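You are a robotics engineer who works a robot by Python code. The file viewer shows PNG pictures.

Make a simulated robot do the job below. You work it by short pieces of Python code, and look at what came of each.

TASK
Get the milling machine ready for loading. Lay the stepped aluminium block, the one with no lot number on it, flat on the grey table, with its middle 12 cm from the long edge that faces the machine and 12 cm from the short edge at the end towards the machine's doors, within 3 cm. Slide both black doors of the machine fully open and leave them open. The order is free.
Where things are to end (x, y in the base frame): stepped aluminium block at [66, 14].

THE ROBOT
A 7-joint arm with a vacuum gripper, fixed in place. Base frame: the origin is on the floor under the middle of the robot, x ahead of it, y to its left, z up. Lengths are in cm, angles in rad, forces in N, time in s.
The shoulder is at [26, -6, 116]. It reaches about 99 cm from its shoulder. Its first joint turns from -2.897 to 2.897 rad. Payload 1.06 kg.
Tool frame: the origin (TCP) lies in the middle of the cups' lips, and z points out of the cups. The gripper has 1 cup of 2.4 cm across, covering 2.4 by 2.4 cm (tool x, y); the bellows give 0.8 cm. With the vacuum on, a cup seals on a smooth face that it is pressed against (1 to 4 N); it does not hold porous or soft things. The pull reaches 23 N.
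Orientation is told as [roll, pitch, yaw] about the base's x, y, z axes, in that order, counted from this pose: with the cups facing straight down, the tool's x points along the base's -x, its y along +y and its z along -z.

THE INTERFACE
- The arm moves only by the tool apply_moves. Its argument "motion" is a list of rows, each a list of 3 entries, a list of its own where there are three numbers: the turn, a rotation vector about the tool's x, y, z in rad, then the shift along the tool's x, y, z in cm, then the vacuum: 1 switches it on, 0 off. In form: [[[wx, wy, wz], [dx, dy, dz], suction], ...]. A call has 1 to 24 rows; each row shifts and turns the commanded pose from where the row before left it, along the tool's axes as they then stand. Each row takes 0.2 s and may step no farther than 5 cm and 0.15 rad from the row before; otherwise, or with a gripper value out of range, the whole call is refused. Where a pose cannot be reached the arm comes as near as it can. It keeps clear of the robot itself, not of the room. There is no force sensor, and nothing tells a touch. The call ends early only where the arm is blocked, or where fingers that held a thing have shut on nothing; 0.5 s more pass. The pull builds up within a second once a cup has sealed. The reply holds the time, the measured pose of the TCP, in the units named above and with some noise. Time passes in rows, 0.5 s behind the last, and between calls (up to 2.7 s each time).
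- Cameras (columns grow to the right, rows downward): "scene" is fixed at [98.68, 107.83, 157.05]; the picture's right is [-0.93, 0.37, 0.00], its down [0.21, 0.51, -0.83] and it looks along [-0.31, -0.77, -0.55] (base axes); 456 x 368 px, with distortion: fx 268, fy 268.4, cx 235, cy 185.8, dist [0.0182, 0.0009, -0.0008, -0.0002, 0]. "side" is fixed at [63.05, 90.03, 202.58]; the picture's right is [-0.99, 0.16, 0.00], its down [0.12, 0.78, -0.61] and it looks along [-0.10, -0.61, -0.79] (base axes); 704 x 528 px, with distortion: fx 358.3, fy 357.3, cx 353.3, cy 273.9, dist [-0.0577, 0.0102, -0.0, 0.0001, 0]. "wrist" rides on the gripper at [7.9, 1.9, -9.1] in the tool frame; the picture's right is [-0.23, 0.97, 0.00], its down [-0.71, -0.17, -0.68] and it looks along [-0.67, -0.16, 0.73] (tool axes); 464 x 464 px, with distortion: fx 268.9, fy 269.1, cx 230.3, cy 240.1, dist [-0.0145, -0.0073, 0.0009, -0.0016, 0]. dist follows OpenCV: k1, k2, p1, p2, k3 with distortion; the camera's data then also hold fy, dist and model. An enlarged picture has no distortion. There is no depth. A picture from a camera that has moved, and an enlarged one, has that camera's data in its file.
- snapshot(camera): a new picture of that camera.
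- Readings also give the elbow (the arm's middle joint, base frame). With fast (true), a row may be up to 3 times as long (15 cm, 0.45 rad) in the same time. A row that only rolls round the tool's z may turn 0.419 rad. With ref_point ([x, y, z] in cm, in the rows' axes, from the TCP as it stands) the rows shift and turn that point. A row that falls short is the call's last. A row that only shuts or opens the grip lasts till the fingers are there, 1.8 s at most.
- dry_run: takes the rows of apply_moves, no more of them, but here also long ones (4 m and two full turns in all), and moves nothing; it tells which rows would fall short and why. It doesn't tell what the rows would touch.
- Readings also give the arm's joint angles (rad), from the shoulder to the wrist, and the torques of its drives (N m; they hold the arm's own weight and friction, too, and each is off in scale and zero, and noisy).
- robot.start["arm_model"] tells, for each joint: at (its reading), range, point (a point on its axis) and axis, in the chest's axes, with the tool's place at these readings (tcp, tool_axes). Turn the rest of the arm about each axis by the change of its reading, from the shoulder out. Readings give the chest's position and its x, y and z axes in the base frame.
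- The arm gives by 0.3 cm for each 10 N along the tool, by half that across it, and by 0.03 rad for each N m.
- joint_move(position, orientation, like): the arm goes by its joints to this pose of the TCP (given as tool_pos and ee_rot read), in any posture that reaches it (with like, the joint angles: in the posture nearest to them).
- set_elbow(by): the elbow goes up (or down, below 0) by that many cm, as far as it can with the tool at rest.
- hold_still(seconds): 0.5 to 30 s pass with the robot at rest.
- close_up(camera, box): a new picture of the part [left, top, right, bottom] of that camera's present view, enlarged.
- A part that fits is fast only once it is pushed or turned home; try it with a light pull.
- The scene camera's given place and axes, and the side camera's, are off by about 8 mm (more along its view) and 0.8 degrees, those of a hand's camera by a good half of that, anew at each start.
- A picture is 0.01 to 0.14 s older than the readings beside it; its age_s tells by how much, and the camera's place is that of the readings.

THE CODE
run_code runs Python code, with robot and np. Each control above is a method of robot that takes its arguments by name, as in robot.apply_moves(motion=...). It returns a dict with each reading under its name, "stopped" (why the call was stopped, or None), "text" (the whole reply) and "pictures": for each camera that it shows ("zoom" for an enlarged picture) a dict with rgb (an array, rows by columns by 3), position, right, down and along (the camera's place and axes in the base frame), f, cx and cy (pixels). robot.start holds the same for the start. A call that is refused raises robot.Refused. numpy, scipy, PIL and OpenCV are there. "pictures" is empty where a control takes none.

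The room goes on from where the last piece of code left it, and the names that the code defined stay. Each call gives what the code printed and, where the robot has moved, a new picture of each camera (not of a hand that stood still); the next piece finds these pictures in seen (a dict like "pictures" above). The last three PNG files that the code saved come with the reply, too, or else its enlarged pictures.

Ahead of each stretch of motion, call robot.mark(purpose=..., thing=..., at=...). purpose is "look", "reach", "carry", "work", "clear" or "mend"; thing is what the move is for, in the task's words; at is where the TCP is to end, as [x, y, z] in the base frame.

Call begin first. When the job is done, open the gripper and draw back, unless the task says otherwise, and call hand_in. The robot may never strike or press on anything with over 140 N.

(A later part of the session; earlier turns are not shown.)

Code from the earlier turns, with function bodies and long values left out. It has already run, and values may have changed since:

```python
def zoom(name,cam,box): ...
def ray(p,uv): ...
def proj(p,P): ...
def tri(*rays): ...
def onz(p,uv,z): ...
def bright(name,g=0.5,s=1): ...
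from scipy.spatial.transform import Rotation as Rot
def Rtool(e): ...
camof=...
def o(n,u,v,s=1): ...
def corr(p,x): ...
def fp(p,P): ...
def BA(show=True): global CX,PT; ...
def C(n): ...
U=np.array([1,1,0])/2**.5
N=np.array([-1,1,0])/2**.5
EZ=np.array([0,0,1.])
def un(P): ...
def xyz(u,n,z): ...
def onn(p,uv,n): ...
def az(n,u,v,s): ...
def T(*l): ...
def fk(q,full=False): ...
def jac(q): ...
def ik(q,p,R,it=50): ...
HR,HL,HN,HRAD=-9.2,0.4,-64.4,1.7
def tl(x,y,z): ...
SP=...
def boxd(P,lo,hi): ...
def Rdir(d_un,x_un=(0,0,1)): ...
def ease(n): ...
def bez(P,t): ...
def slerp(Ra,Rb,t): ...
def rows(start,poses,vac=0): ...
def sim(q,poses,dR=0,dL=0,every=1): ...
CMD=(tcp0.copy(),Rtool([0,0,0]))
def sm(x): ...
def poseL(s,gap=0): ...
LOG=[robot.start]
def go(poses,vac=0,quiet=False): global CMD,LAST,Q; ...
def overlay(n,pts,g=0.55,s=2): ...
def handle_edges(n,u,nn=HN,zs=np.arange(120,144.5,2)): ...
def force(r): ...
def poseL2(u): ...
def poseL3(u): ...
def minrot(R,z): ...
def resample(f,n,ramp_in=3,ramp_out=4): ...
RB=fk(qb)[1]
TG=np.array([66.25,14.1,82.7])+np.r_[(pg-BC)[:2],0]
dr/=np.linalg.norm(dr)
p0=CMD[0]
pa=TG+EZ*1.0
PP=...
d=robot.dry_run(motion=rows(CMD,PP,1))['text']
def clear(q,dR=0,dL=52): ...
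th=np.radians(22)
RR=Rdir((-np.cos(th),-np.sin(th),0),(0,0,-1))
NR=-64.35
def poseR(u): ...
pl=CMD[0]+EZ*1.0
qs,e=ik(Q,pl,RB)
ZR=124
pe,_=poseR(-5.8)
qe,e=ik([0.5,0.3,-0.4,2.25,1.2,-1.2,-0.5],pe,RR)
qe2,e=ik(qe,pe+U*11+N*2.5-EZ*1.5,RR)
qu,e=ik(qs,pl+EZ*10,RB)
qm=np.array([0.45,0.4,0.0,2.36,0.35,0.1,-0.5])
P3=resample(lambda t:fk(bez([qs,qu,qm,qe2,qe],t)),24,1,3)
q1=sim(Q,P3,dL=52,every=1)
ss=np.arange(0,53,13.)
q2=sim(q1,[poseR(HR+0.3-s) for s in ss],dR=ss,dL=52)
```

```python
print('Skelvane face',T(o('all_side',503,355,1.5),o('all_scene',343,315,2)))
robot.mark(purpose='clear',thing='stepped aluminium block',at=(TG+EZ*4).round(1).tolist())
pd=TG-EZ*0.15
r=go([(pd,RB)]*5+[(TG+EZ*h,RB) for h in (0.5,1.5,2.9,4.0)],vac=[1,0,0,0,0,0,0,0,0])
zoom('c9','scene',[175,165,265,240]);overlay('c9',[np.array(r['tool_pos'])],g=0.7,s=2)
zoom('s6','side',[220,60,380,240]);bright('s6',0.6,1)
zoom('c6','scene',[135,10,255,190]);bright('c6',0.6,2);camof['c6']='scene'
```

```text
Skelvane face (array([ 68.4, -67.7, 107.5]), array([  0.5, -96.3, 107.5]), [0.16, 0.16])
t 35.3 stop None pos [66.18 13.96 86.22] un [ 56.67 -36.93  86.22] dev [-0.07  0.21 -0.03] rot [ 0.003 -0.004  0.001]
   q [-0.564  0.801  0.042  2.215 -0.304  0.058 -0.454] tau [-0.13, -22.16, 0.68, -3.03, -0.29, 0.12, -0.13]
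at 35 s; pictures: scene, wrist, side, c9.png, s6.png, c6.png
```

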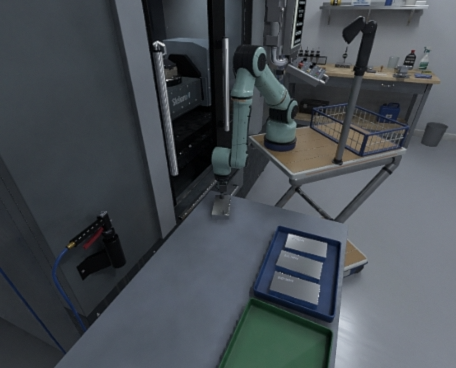

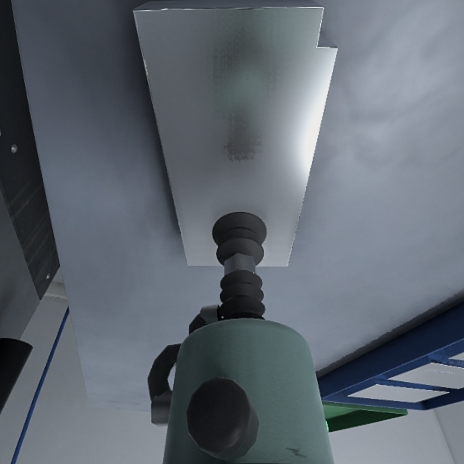

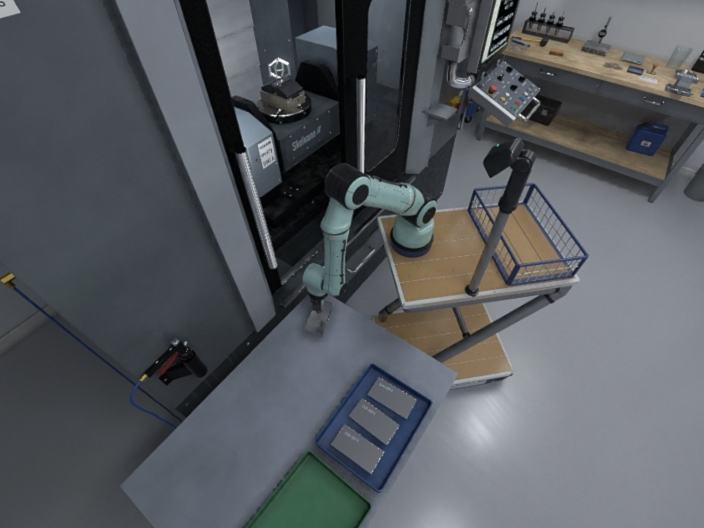

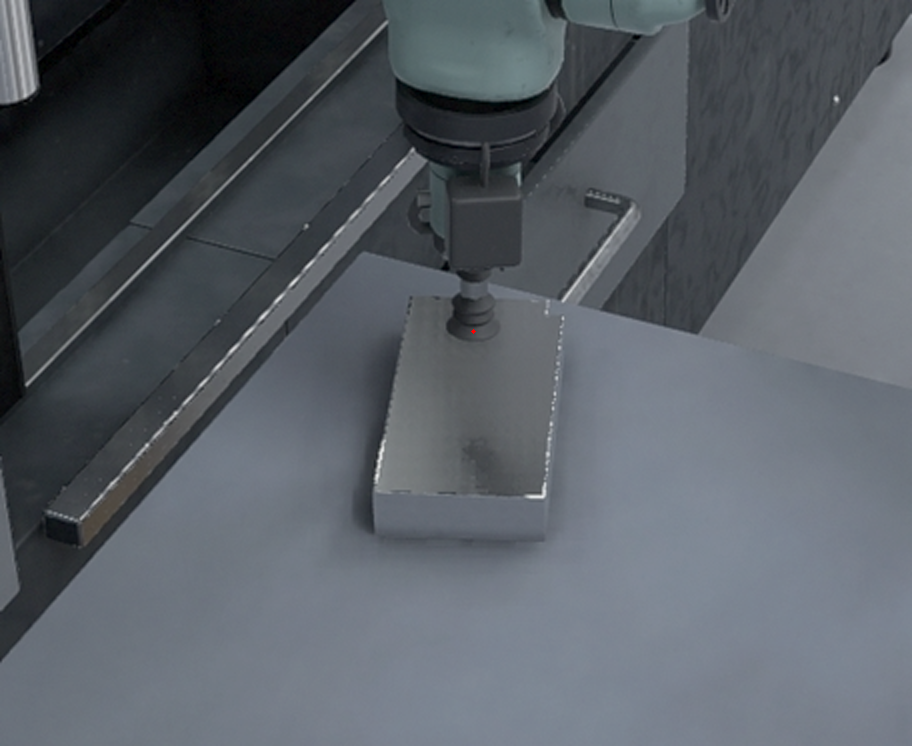

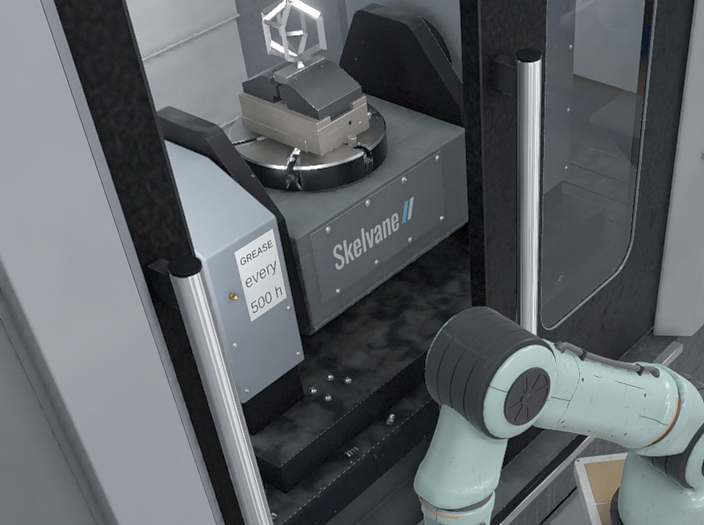

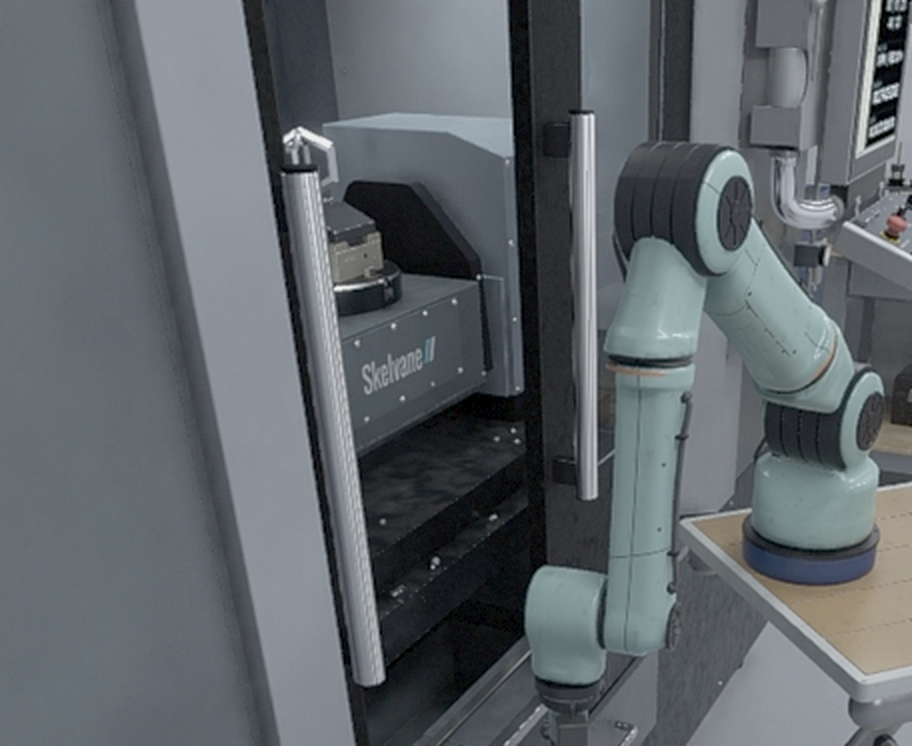

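```python
W=corr(seen['wrist'],CX['wrist'])
cs=[onz(W,uv,82.66) for uv in [(133,10),(288,265.5)]];c=(cs[0]+cs[1])/2;print('block',c,un(c-PT['A']),'edge',un(onz(W,(37,150),80.07)))
oo,v=ray(C('c6'),o('c6',503,396,2)[1]);print('inner housing front',un(oo+v*(-35-oo@U)/(v@U)))
qs,e=ik(Q,*CMD);qu,e=ik(qs,CMD[0]+EZ*6-U*3,RB)
qm=np.array([0.45,0.4,0.0,2.38,0.5,0.15,-0.55])
P3=resample(lambda t:fk(bez([qs,qu,qm,qe2,qe],t)),24,1,1)
q1=sim(Q,P3,dL=52,every=2)
rw=rows(CMD,P3);mx=max(np.linalg.norm(a) for a,b,c in rw),max(np.linalg.norm(b) for a,b,c in rw);print(mx)
d=robot.dry_run(motion=rw)['text'];print(d)
```

```text
block [66.205 13.753 82.66 ] [11.574 11.764  2.585] edge [ 60.165 -48.893  80.07 ]
inner housing front [-35.    -92.686  95.702]
length 23.9 peak 1.04
0 [ 55.6 -38.4  88.1] [-0.52  0.76  0.05  2.24 -0.29  0.08 -0.45] 0.0 [(12.3, 'body', 'table'), (13.1, 'box', 'table'), (15.3, 'fit', 'table'), (15.4, 'cam', 'table')]
2 [ 51.7 -45.   91.7] [-0.35  0.65  0.05  2.3  -0.21  0.05 -0.4 ] 0.0 [(13.2, 'wrist', 'hL'), (13.8, 'wrist', 'pilL'), (14.1, 'flange', 'hL'), (14.4, 'flange', 'pilL')]
4 [ 48.2 -50.8  94.3] [-0.23  0.59  0.02  2.33 -0.13 -0.03 -0.33] 0.0 [(10.2, 'box', 'hL'), (10.5, 'flange', 'hL'), (10.8, 'wrist', 'hL'), (11.0, 'fit', 'hL')]
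6 [ 44.6 -56.2  96.7] [-0.15  0.54 -0.05  2.36 -0.03 -0.13 -0.27] 0.0 [(7.5, 'box', 'hL'), (8.9, 'cup', 'hL'), (9.7, 'body', 'hL'), (9.8, 'flange', 'hL')]
8 [ 40.4 -61.3  99.2] [-0.13  0.51 -0.15  2.37  0.09 -0.24 -0.21] 0.0 [(8.8, 'box', 'hL'), (9.6, 'box', 'doorL'), (10.0, 'cup', 'hL'), (10.2, 'cup', 'doorL')]
10 [ 35.3 -65.8 102. ] [-0.14  0.49 -0.29  2.37  0.24 -0.35 -0.17] 0.0 [(11.2, 'box', 'doorL'), (11.7, 'cup', 'inside'), (11.9, 'cup', 'doorL'), (12.0, 'box', 'inside')]
12 [ 29.5 -69.3 105.2] [-0.18  0.49 -0.44  2.36  0.42 -0.44 -0.16] 0.0 [(8.3, 'cup', 'inside'), (9.6, 'box', 'inside'), (11.1, 'body', 'inside'), (12.9, 'fit', 'inside')]
14 [ 23.  -71.5 108.6] [-0.22  0.5  -0.61  2.34  0.62 -0.52 -0.18] 0.0 [(6.3, 'cup', 'inside'), (8.5, 'box', 'inside'), (9.5, 'body', 'inside'), (12.2, 'fit', 'inside')]
16 [ 16.2 -72.1 112.1] [-0.27  0.52 -0.77  2.32  0.84 -0.59 -0.22] 0.0 [(5.7, 'cup', 'inside'), (8.1, 'box', 'inside'), (9.1, 'body', 'inside'), (11.9, 'flange', 'inside')]
18 [  9.6 -71.  115.7] [-0.3   0.56 -0.94  2.29  1.08 -0.65 -0.3 ] 0.0 [(6.7, 'cup', 'inside'), (9.1, 'box', 'inside'), (9.8, 'body', 'inside'), (12.2, 'flange', 'inside')]
20 [  3.4 -68.3 119.4] [-0.31  0.58 -1.08  2.27  1.3  -0.73 -0.4 ] 0.0 [(7.8, 'cup', 'doorR'), (9.2, 'cup', 'inside'), (11.0, 'box', 'inside'), (11.0, 'cup', 'hR')]
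22 [ -3.3 -64.7 123.3] [-0.26  0.61 -1.2   2.24  1.45 -0.83 -0.46] 0.0 [(4.1, 'cup', 'hR'), (4.5, 'cup', 'doorR'), (7.9, 'body', 'doorR'), (8.0, 'body', 'hR')]
23 [ -5.8 -64.3 124. ] [-0.21  0.61 -1.22  2.23  1.41 -0.82 -0.44] 0.0 [(1.6, 'cup', 'hR'), (4.3, 'cup', 'doorR'), (5.7, 'body', 'hR'), (6.3, 'box', 'hR')]
(np.float64(0.1558329985536079), np.float64(4.6227052267919415))
every row is in reach
at 35 s; pictures: scene, wrist, side
```

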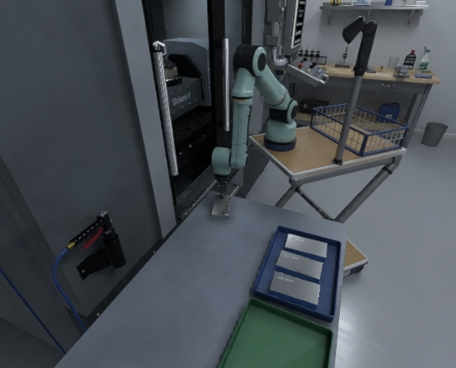

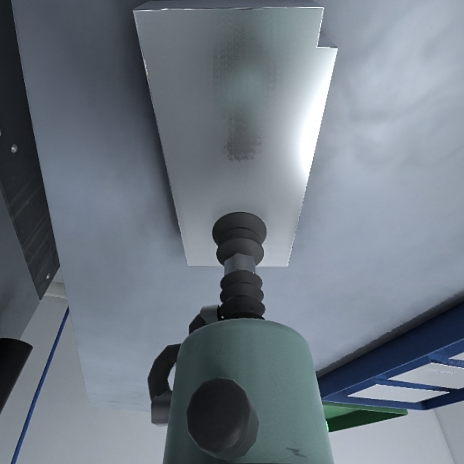

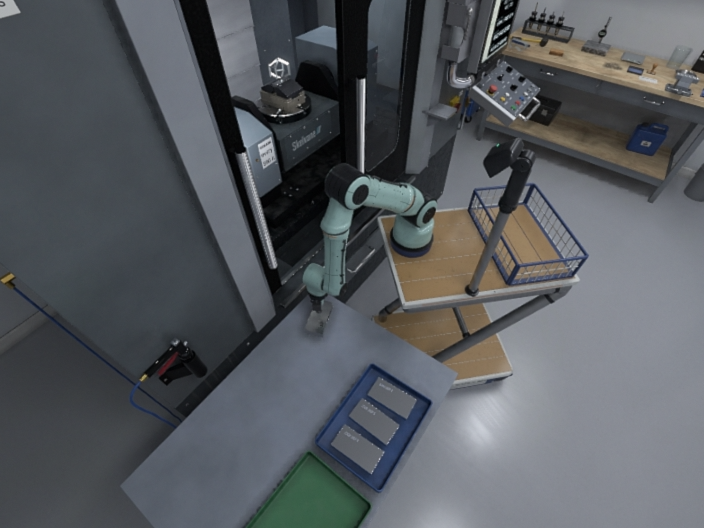

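```python
def go(poses,vac=0,**kw):
    global CMD,LAST,Q
    r=robot.apply_moves(motion=rows(CMD,poses,vac),**kw);CMD=poses[-1];LAST=r;LOG.append(r);Q=np.array(r['joint angles'])
    p=np.array(r['tool_pos']);R=Rtool(r['ee_rot'])
    r['dev']=un(p-CMD[0])
    print('t',r['time'],'stop',r['stopped'],'pos',p,'un',un(p).round(2),'dev',r['dev'].round(2),'rot',un(Rot.from_matrix(R@CMD[1].T).as_rotvec()).round(3))
    print('   q',Q,'tau',r['joint torques'])
    if r['stopped']: print(r['text'])
    return r
P3=resample(lambda t:fk(bez([qs,qu,qm,qe2,qe],t)),24,1,3)
robot.mark(purpose='reach',thing='second black door, its handle',at=pe.round(1).tolist())
r=go(P3,fast=True);print(clear(Q))
zoom('w3','wrist',[0,0,464,464]);overlay('w3',handle_edges('w3',HR,zs=np.arange(112,145,2)))
```

```text
length 23.9 peak 1.09
t 41.1 stop None pos [ 41.51 -49.52 124.03] un [ -5.66 -64.37 124.03] dev [ 0.14 -0.02  0.03] rot [ 0.001 -0.002 -0.004]
   q [-0.199  0.574 -1.194  2.236  1.408 -0.853 -0.466] tau [-0.64, -13.47, -3.3, -5.84, -0.87, -0.75, -0.08]
[(1.7, 'cup', 'hR'), (4.4, 'cup', 'doorR'), (5.8, 'body', 'hR'), (6.4, 'box', 'hR')]
at 41 s; pictures: scene, wrist, side, w3.png
```

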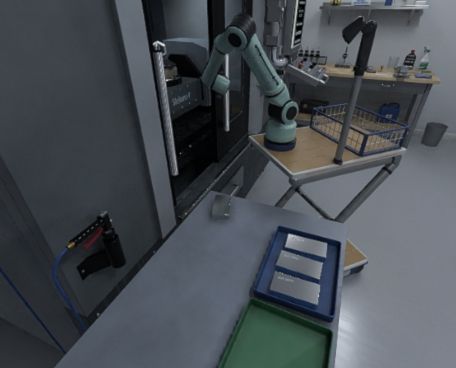

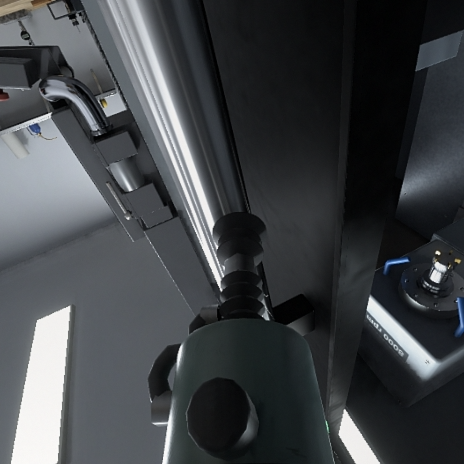

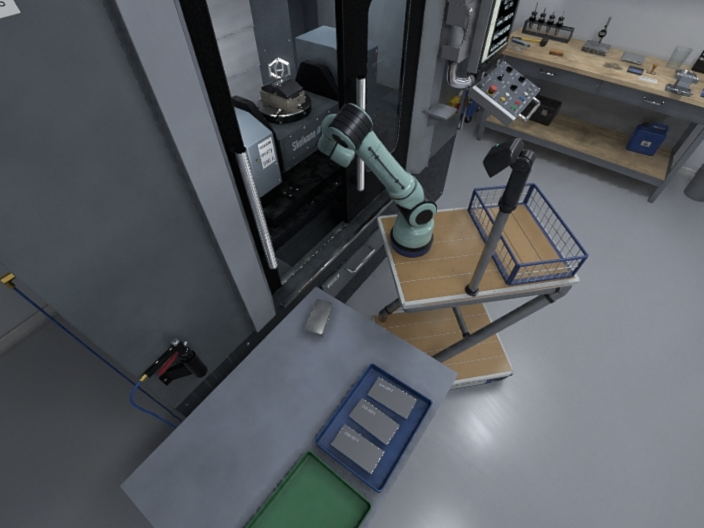

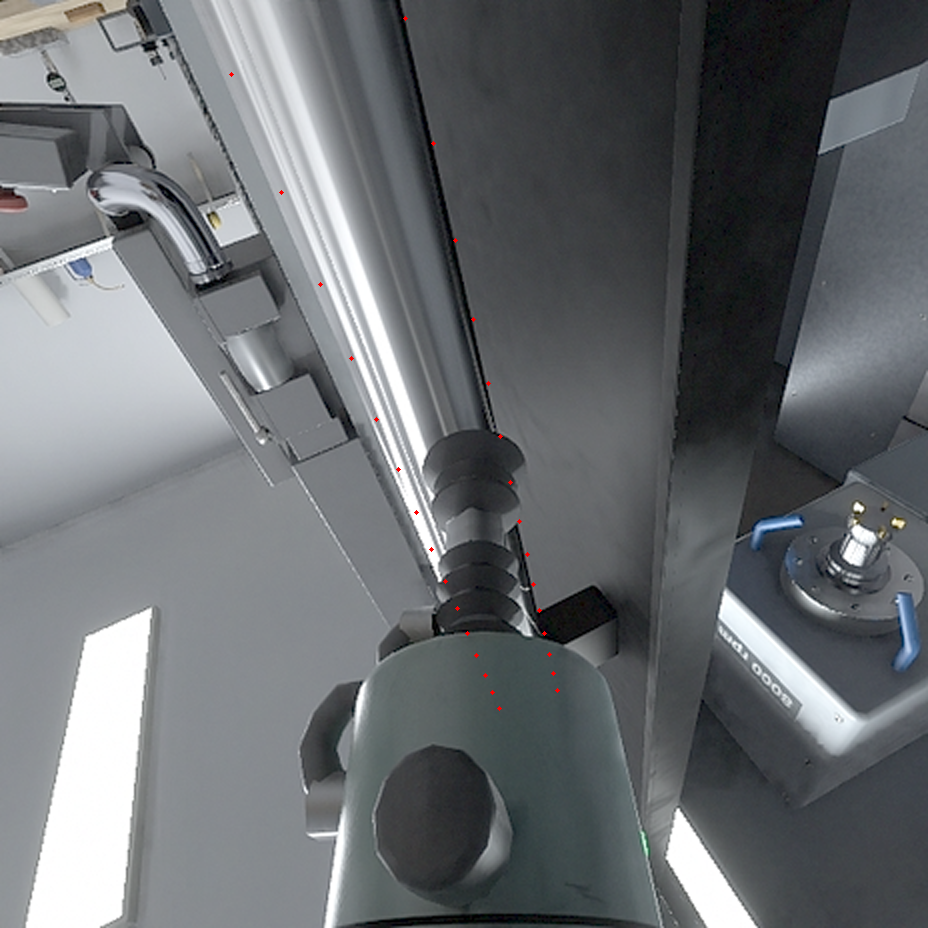

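```python
NR=-64.1;TAU0=np.array(LAST['joint torques'])
st=np.array([0.7,0.9,0.9,0.9,1.1,1.5,2.0,2.5,3,3.2,3.2,3.2,3.2,3.2,3.2,3.2,3.2,3,2.7,2.3,1.9,1.5,1.1,0.7]);us=-5.8-np.cumsum(st);print(us[-1])
PP=[poseR(u) for u in us]
robot.mark(purpose='work',thing='second black door, slide it open',at=poseR(-61.2)[0].round(1).tolist())
d=robot.dry_run(motion=rows(CMD,PP))['text'];print(d)
if d.startswith('every'):
    r=go(PP);print(force(r),clear(Q,dR=48.5))
    zoom('w3','wrist',[0,0,464,464]);overlay('w3',handle_edges('w3',un(np.array(r['tool_pos']))[0]-0.2,zs=np.arange(112,145,2)))
    zoom('s3','side',[360,0,500,160]);bright('s3',0.6,1.5)
```

```text
-58.1
every row is in reach
t 46.2 stop None pos [  4.28 -85.97 124.14] un [-57.76 -63.82 124.14] dev [0.34 0.28 0.14] rot [ 0.001 -0.006 -0.001]
   q [ 1.265  0.962 -0.757  1.393  0.346 -0.529  0.311] tau [0.28, -25.94, -4.28, -10.7, -1.21, -0.61, -0.11]
[-8.1 -3.4] [(-1.4, 'cup', 'hR'), (2.7, 'body', 'hR'), (3.2, 'box', 'hR'), (5.0, 'cup', 'doorR')]
at 46 s; pictures: scene, wrist, side, w3.png, s3.png
```

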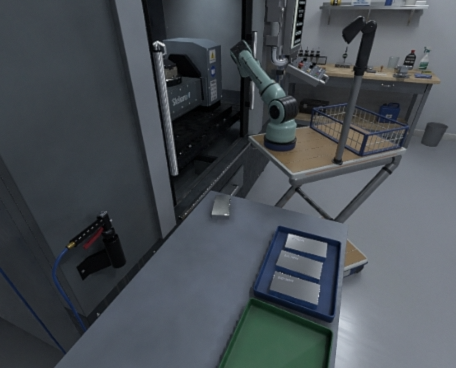

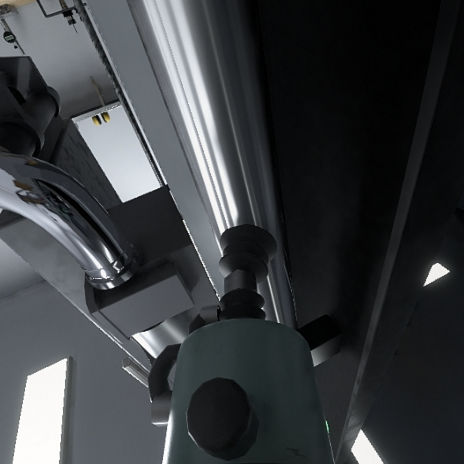

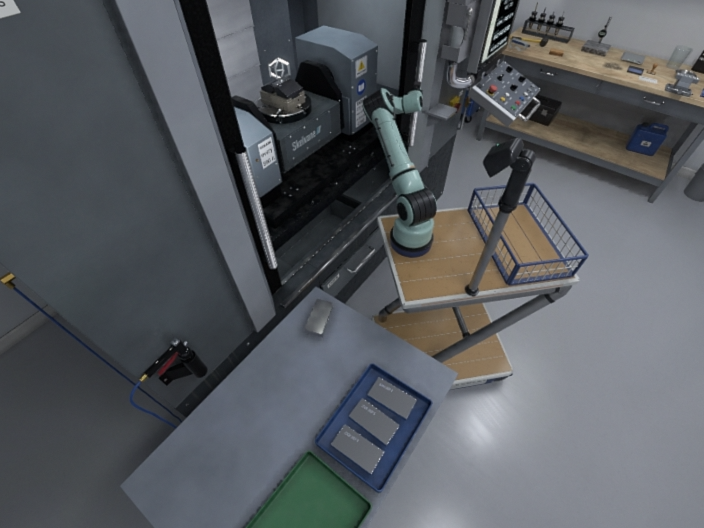

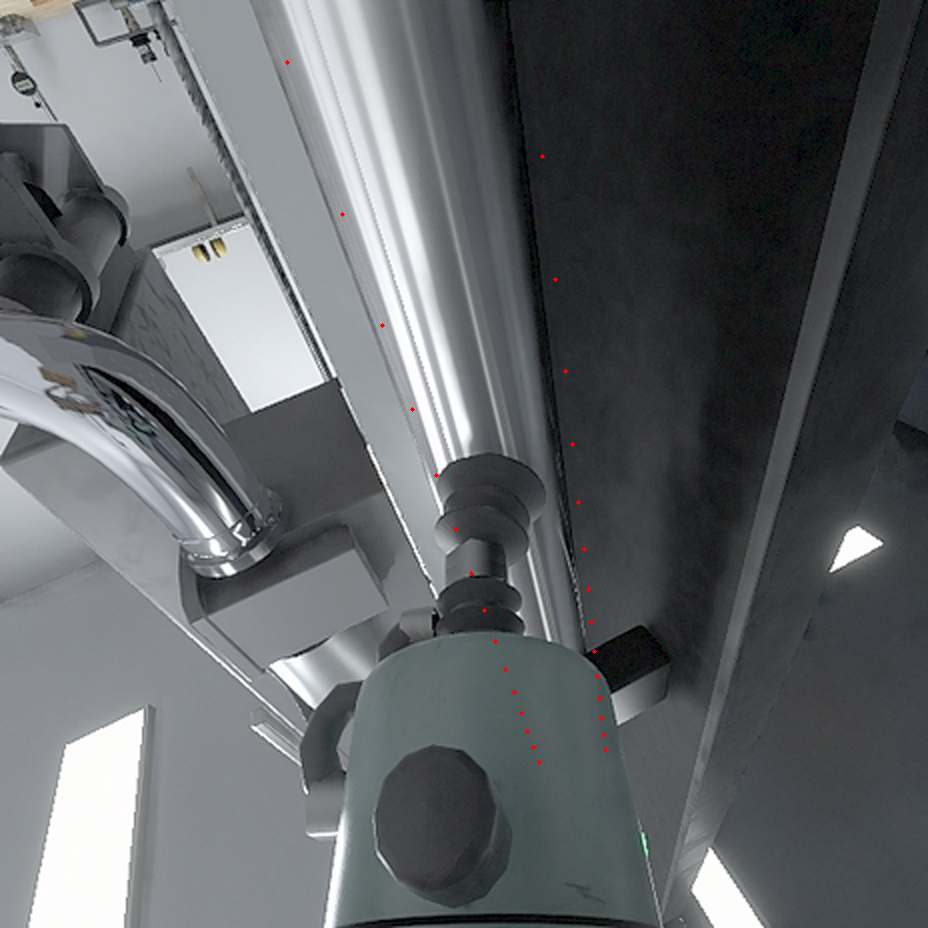

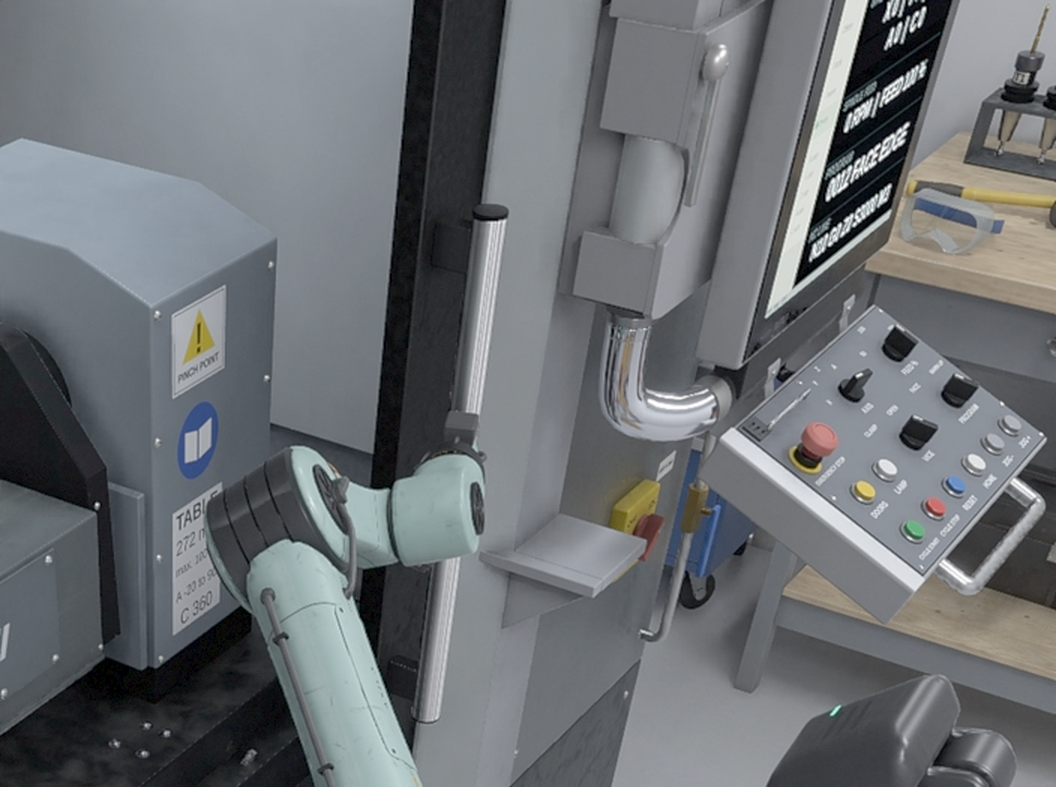

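```python
print('handle before',onn(C('s3'),o('s3',490,209,1.5)[1],-64.25))
r=go([poseR(u) for u in (-58.7,-59.5,-60.3,-61.0,-61.6,-62.1,-62.5)]);print(force(r))
zoom('w3','wrist',[0,0,464,464]);overlay('w3',handle_edges('w3',-61.2,nn=-64.25,zs=np.arange(112,145,2)))
zoom('s3','side',[360,0,500,160]);bright('s3',0.6,1.5)
```

```text
handle before [-57.73  -64.25  144.472]
t 48.0 stop None pos [  2.22 -88.04 124.02] un [-60.68 -63.82 124.02] dev [1.82 0.28 0.02] rot [-0.    -0.003  0.005]
   q [ 1.339  1.011 -0.735  1.272  0.323 -0.482  0.328] tau [9.28, -26.88, -8.03, -13.4, -1.09, -0.18, -0.12]
[-33.3  -5. ]
at 48 s; pictures: scene, wrist, side, w3.png, s3.png
```

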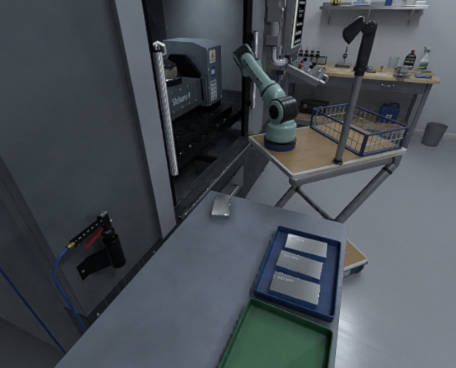

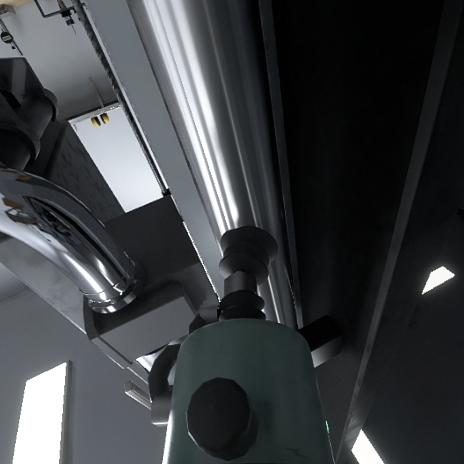

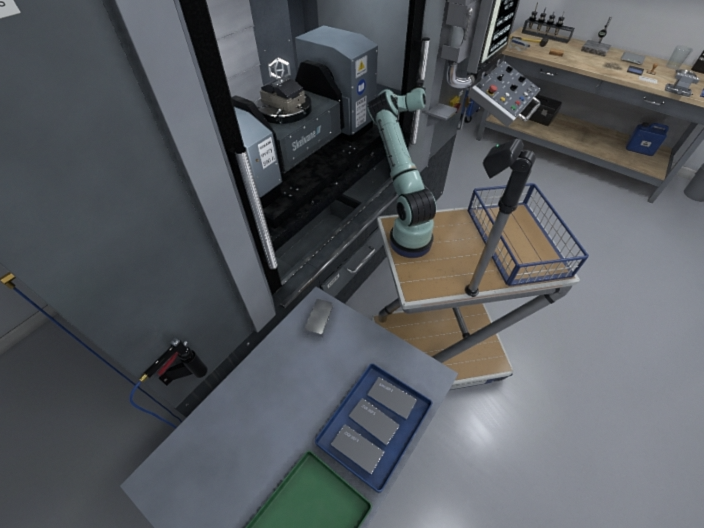

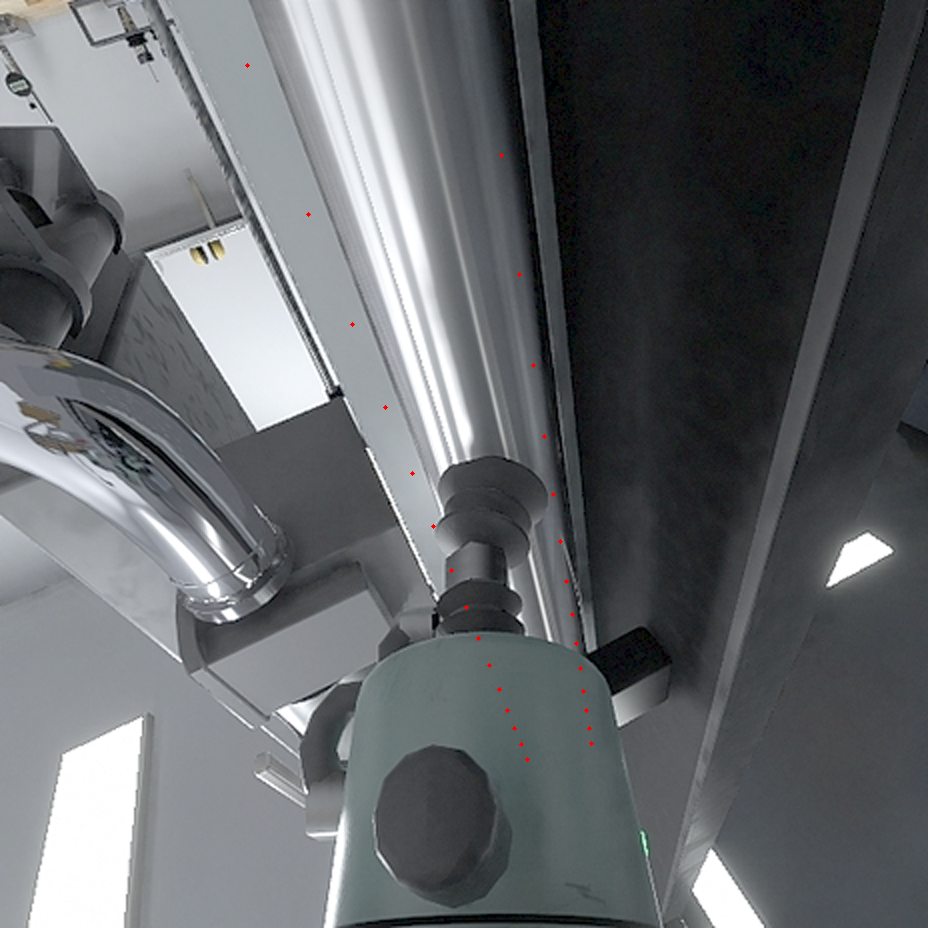

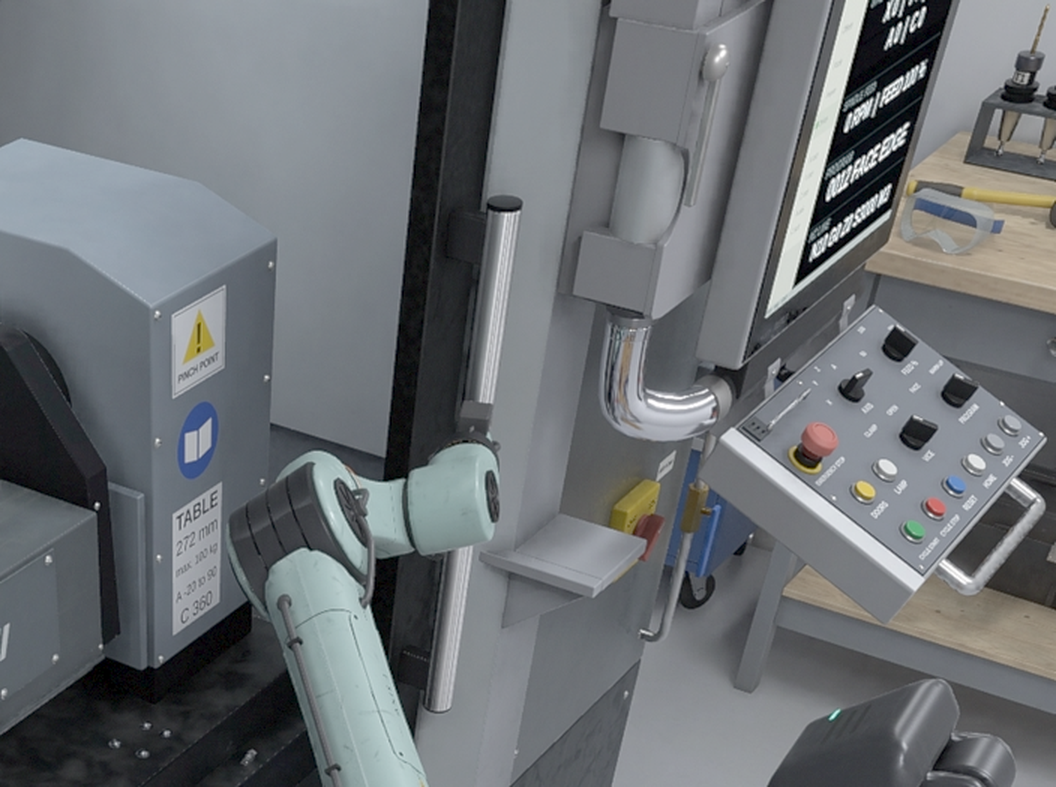

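```python
p0=CMD[0];pf=xyz(-42,-52,ZR+1)
PP=resample(lambda t:(bez([p0,p0+xyz(9,1.8,0),pf],t),RR),10,3,3)
_=sim(Q,PP,dR=51.7,dL=52,every=3)
d=robot.dry_run(motion=rows(CMD,PP))['text'];print(d)
if d.startswith('every'):
    robot.mark(purpose='clear',thing='second black door',at=pf.round(1).tolist())
    r=go(PP)
zoom('s3','side',[360,0,500,160]);bright('s3',0.6,1.5)
zoom('s5','side',[190,70,370,210]);bright('s5',0.55,1)
zoom('tbl_side2','side',[220,230,480,425]);camof['tbl_side2']='side'
```

```text
length 4.8 peak 0.69
0 [-61.7 -63.9 124. ] [ 1.35  1.03 -0.74  1.24  0.33 -0.47  0.32] 0.0 [(-1.9, 'cup', 'hR'), (2.0, 'body', 'hR'), (2.6, 'box', 'hR'), (3.3, 'cup', 'pilR')]
3 [-54.5 -61.1 124.2] [ 1.22  0.88 -0.75  1.57  0.31 -0.63  0.31] 0.0 [(5.5, 'cup', 'hR'), (8.0, 'cup', 'doorR'), (9.7, 'body', 'hR'), (10.3, 'box', 'hR')]
6 [-45.9 -55.3 124.7] [ 1.09  0.69 -0.79  1.94  0.28 -0.82  0.29] 0.0 [(15.8, 'cup', 'hR'), (17.2, 'cup', 'doorR'), (19.5, 'fore', 'inside'), (19.9, 'body', 'hR')]
9 [-42. -52. 125.] [ 1.04  0.59 -0.81  2.11  0.26 -0.9   0.27] 0.0 [(20.9, 'cup', 'hR'), (22.3, 'cup', 'doorR'), (22.5, 'elbow', 'inside'), (22.8, 'fore', 'inside')]
every row is in reach
t 50.4 stop None pos [  6.88 -66.23 125.08] un [-41.97 -51.7  125.08] dev [0.03 0.3  0.08] rot [ 0.002 -0.003 -0.003]
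   q [ 1.035  0.583 -0.819  2.112  0.246 -0.89   0.265] tau [-0.82, -17.32, -2.92, -7.51, -0.52, -0.84, -0.11]
at 50 s; pictures: scene, wrist, side, s3.png, s5.png, tbl_side2.png
```

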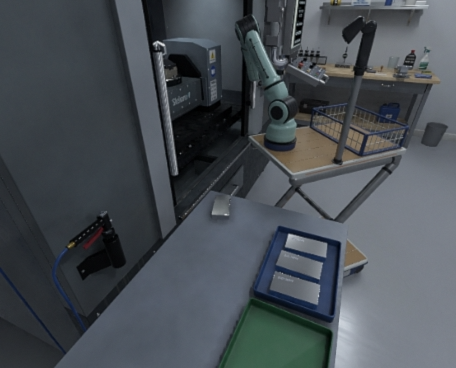

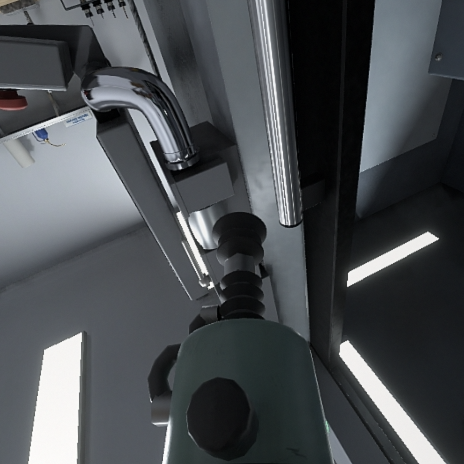

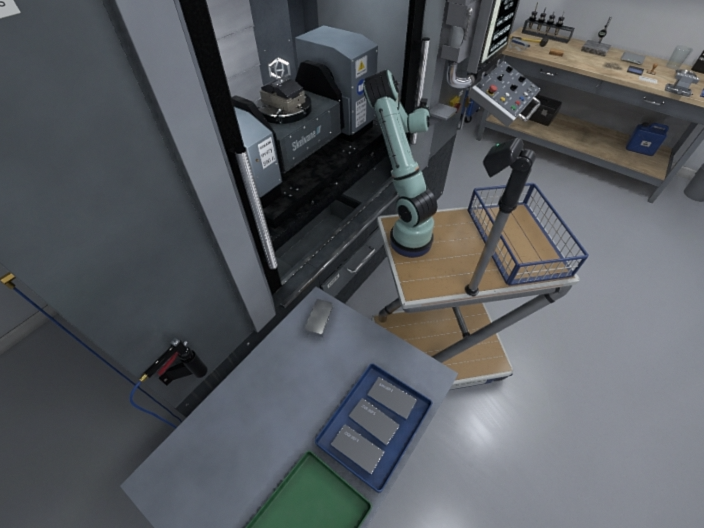

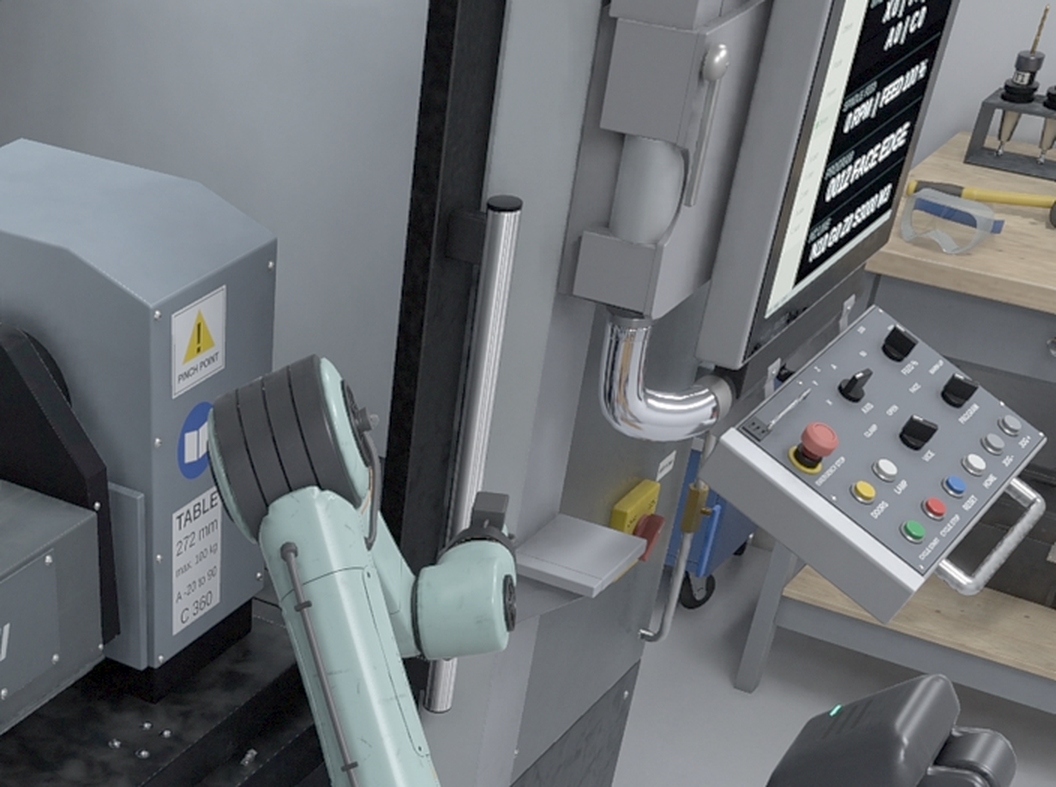

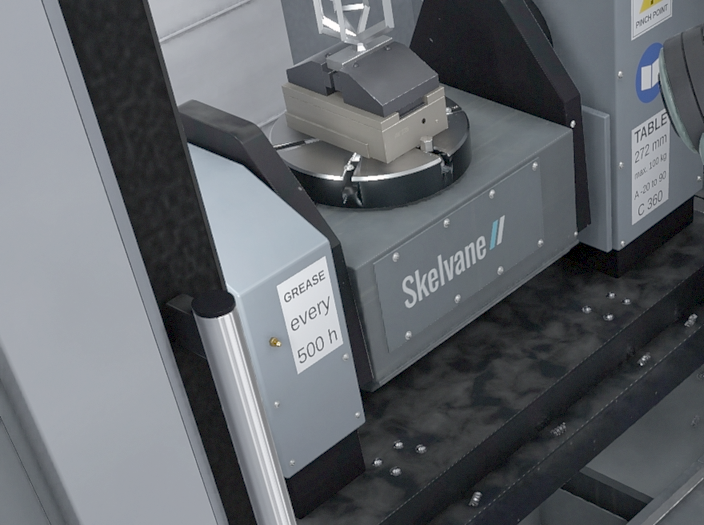

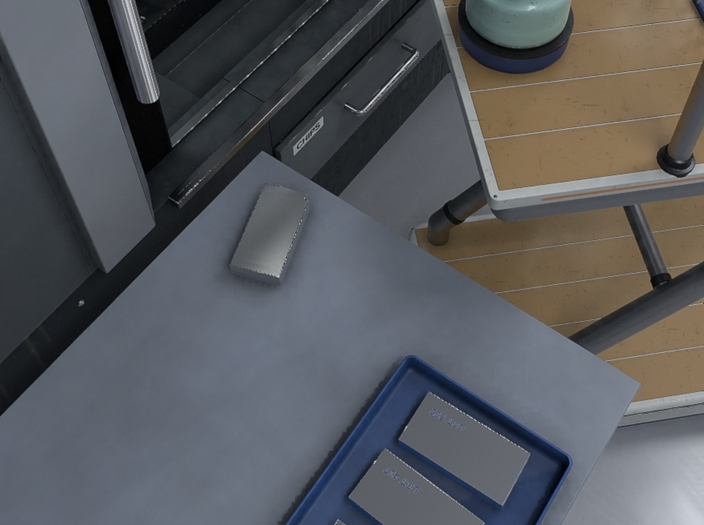

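Request:
hand_in()

```text
Handed in.
```

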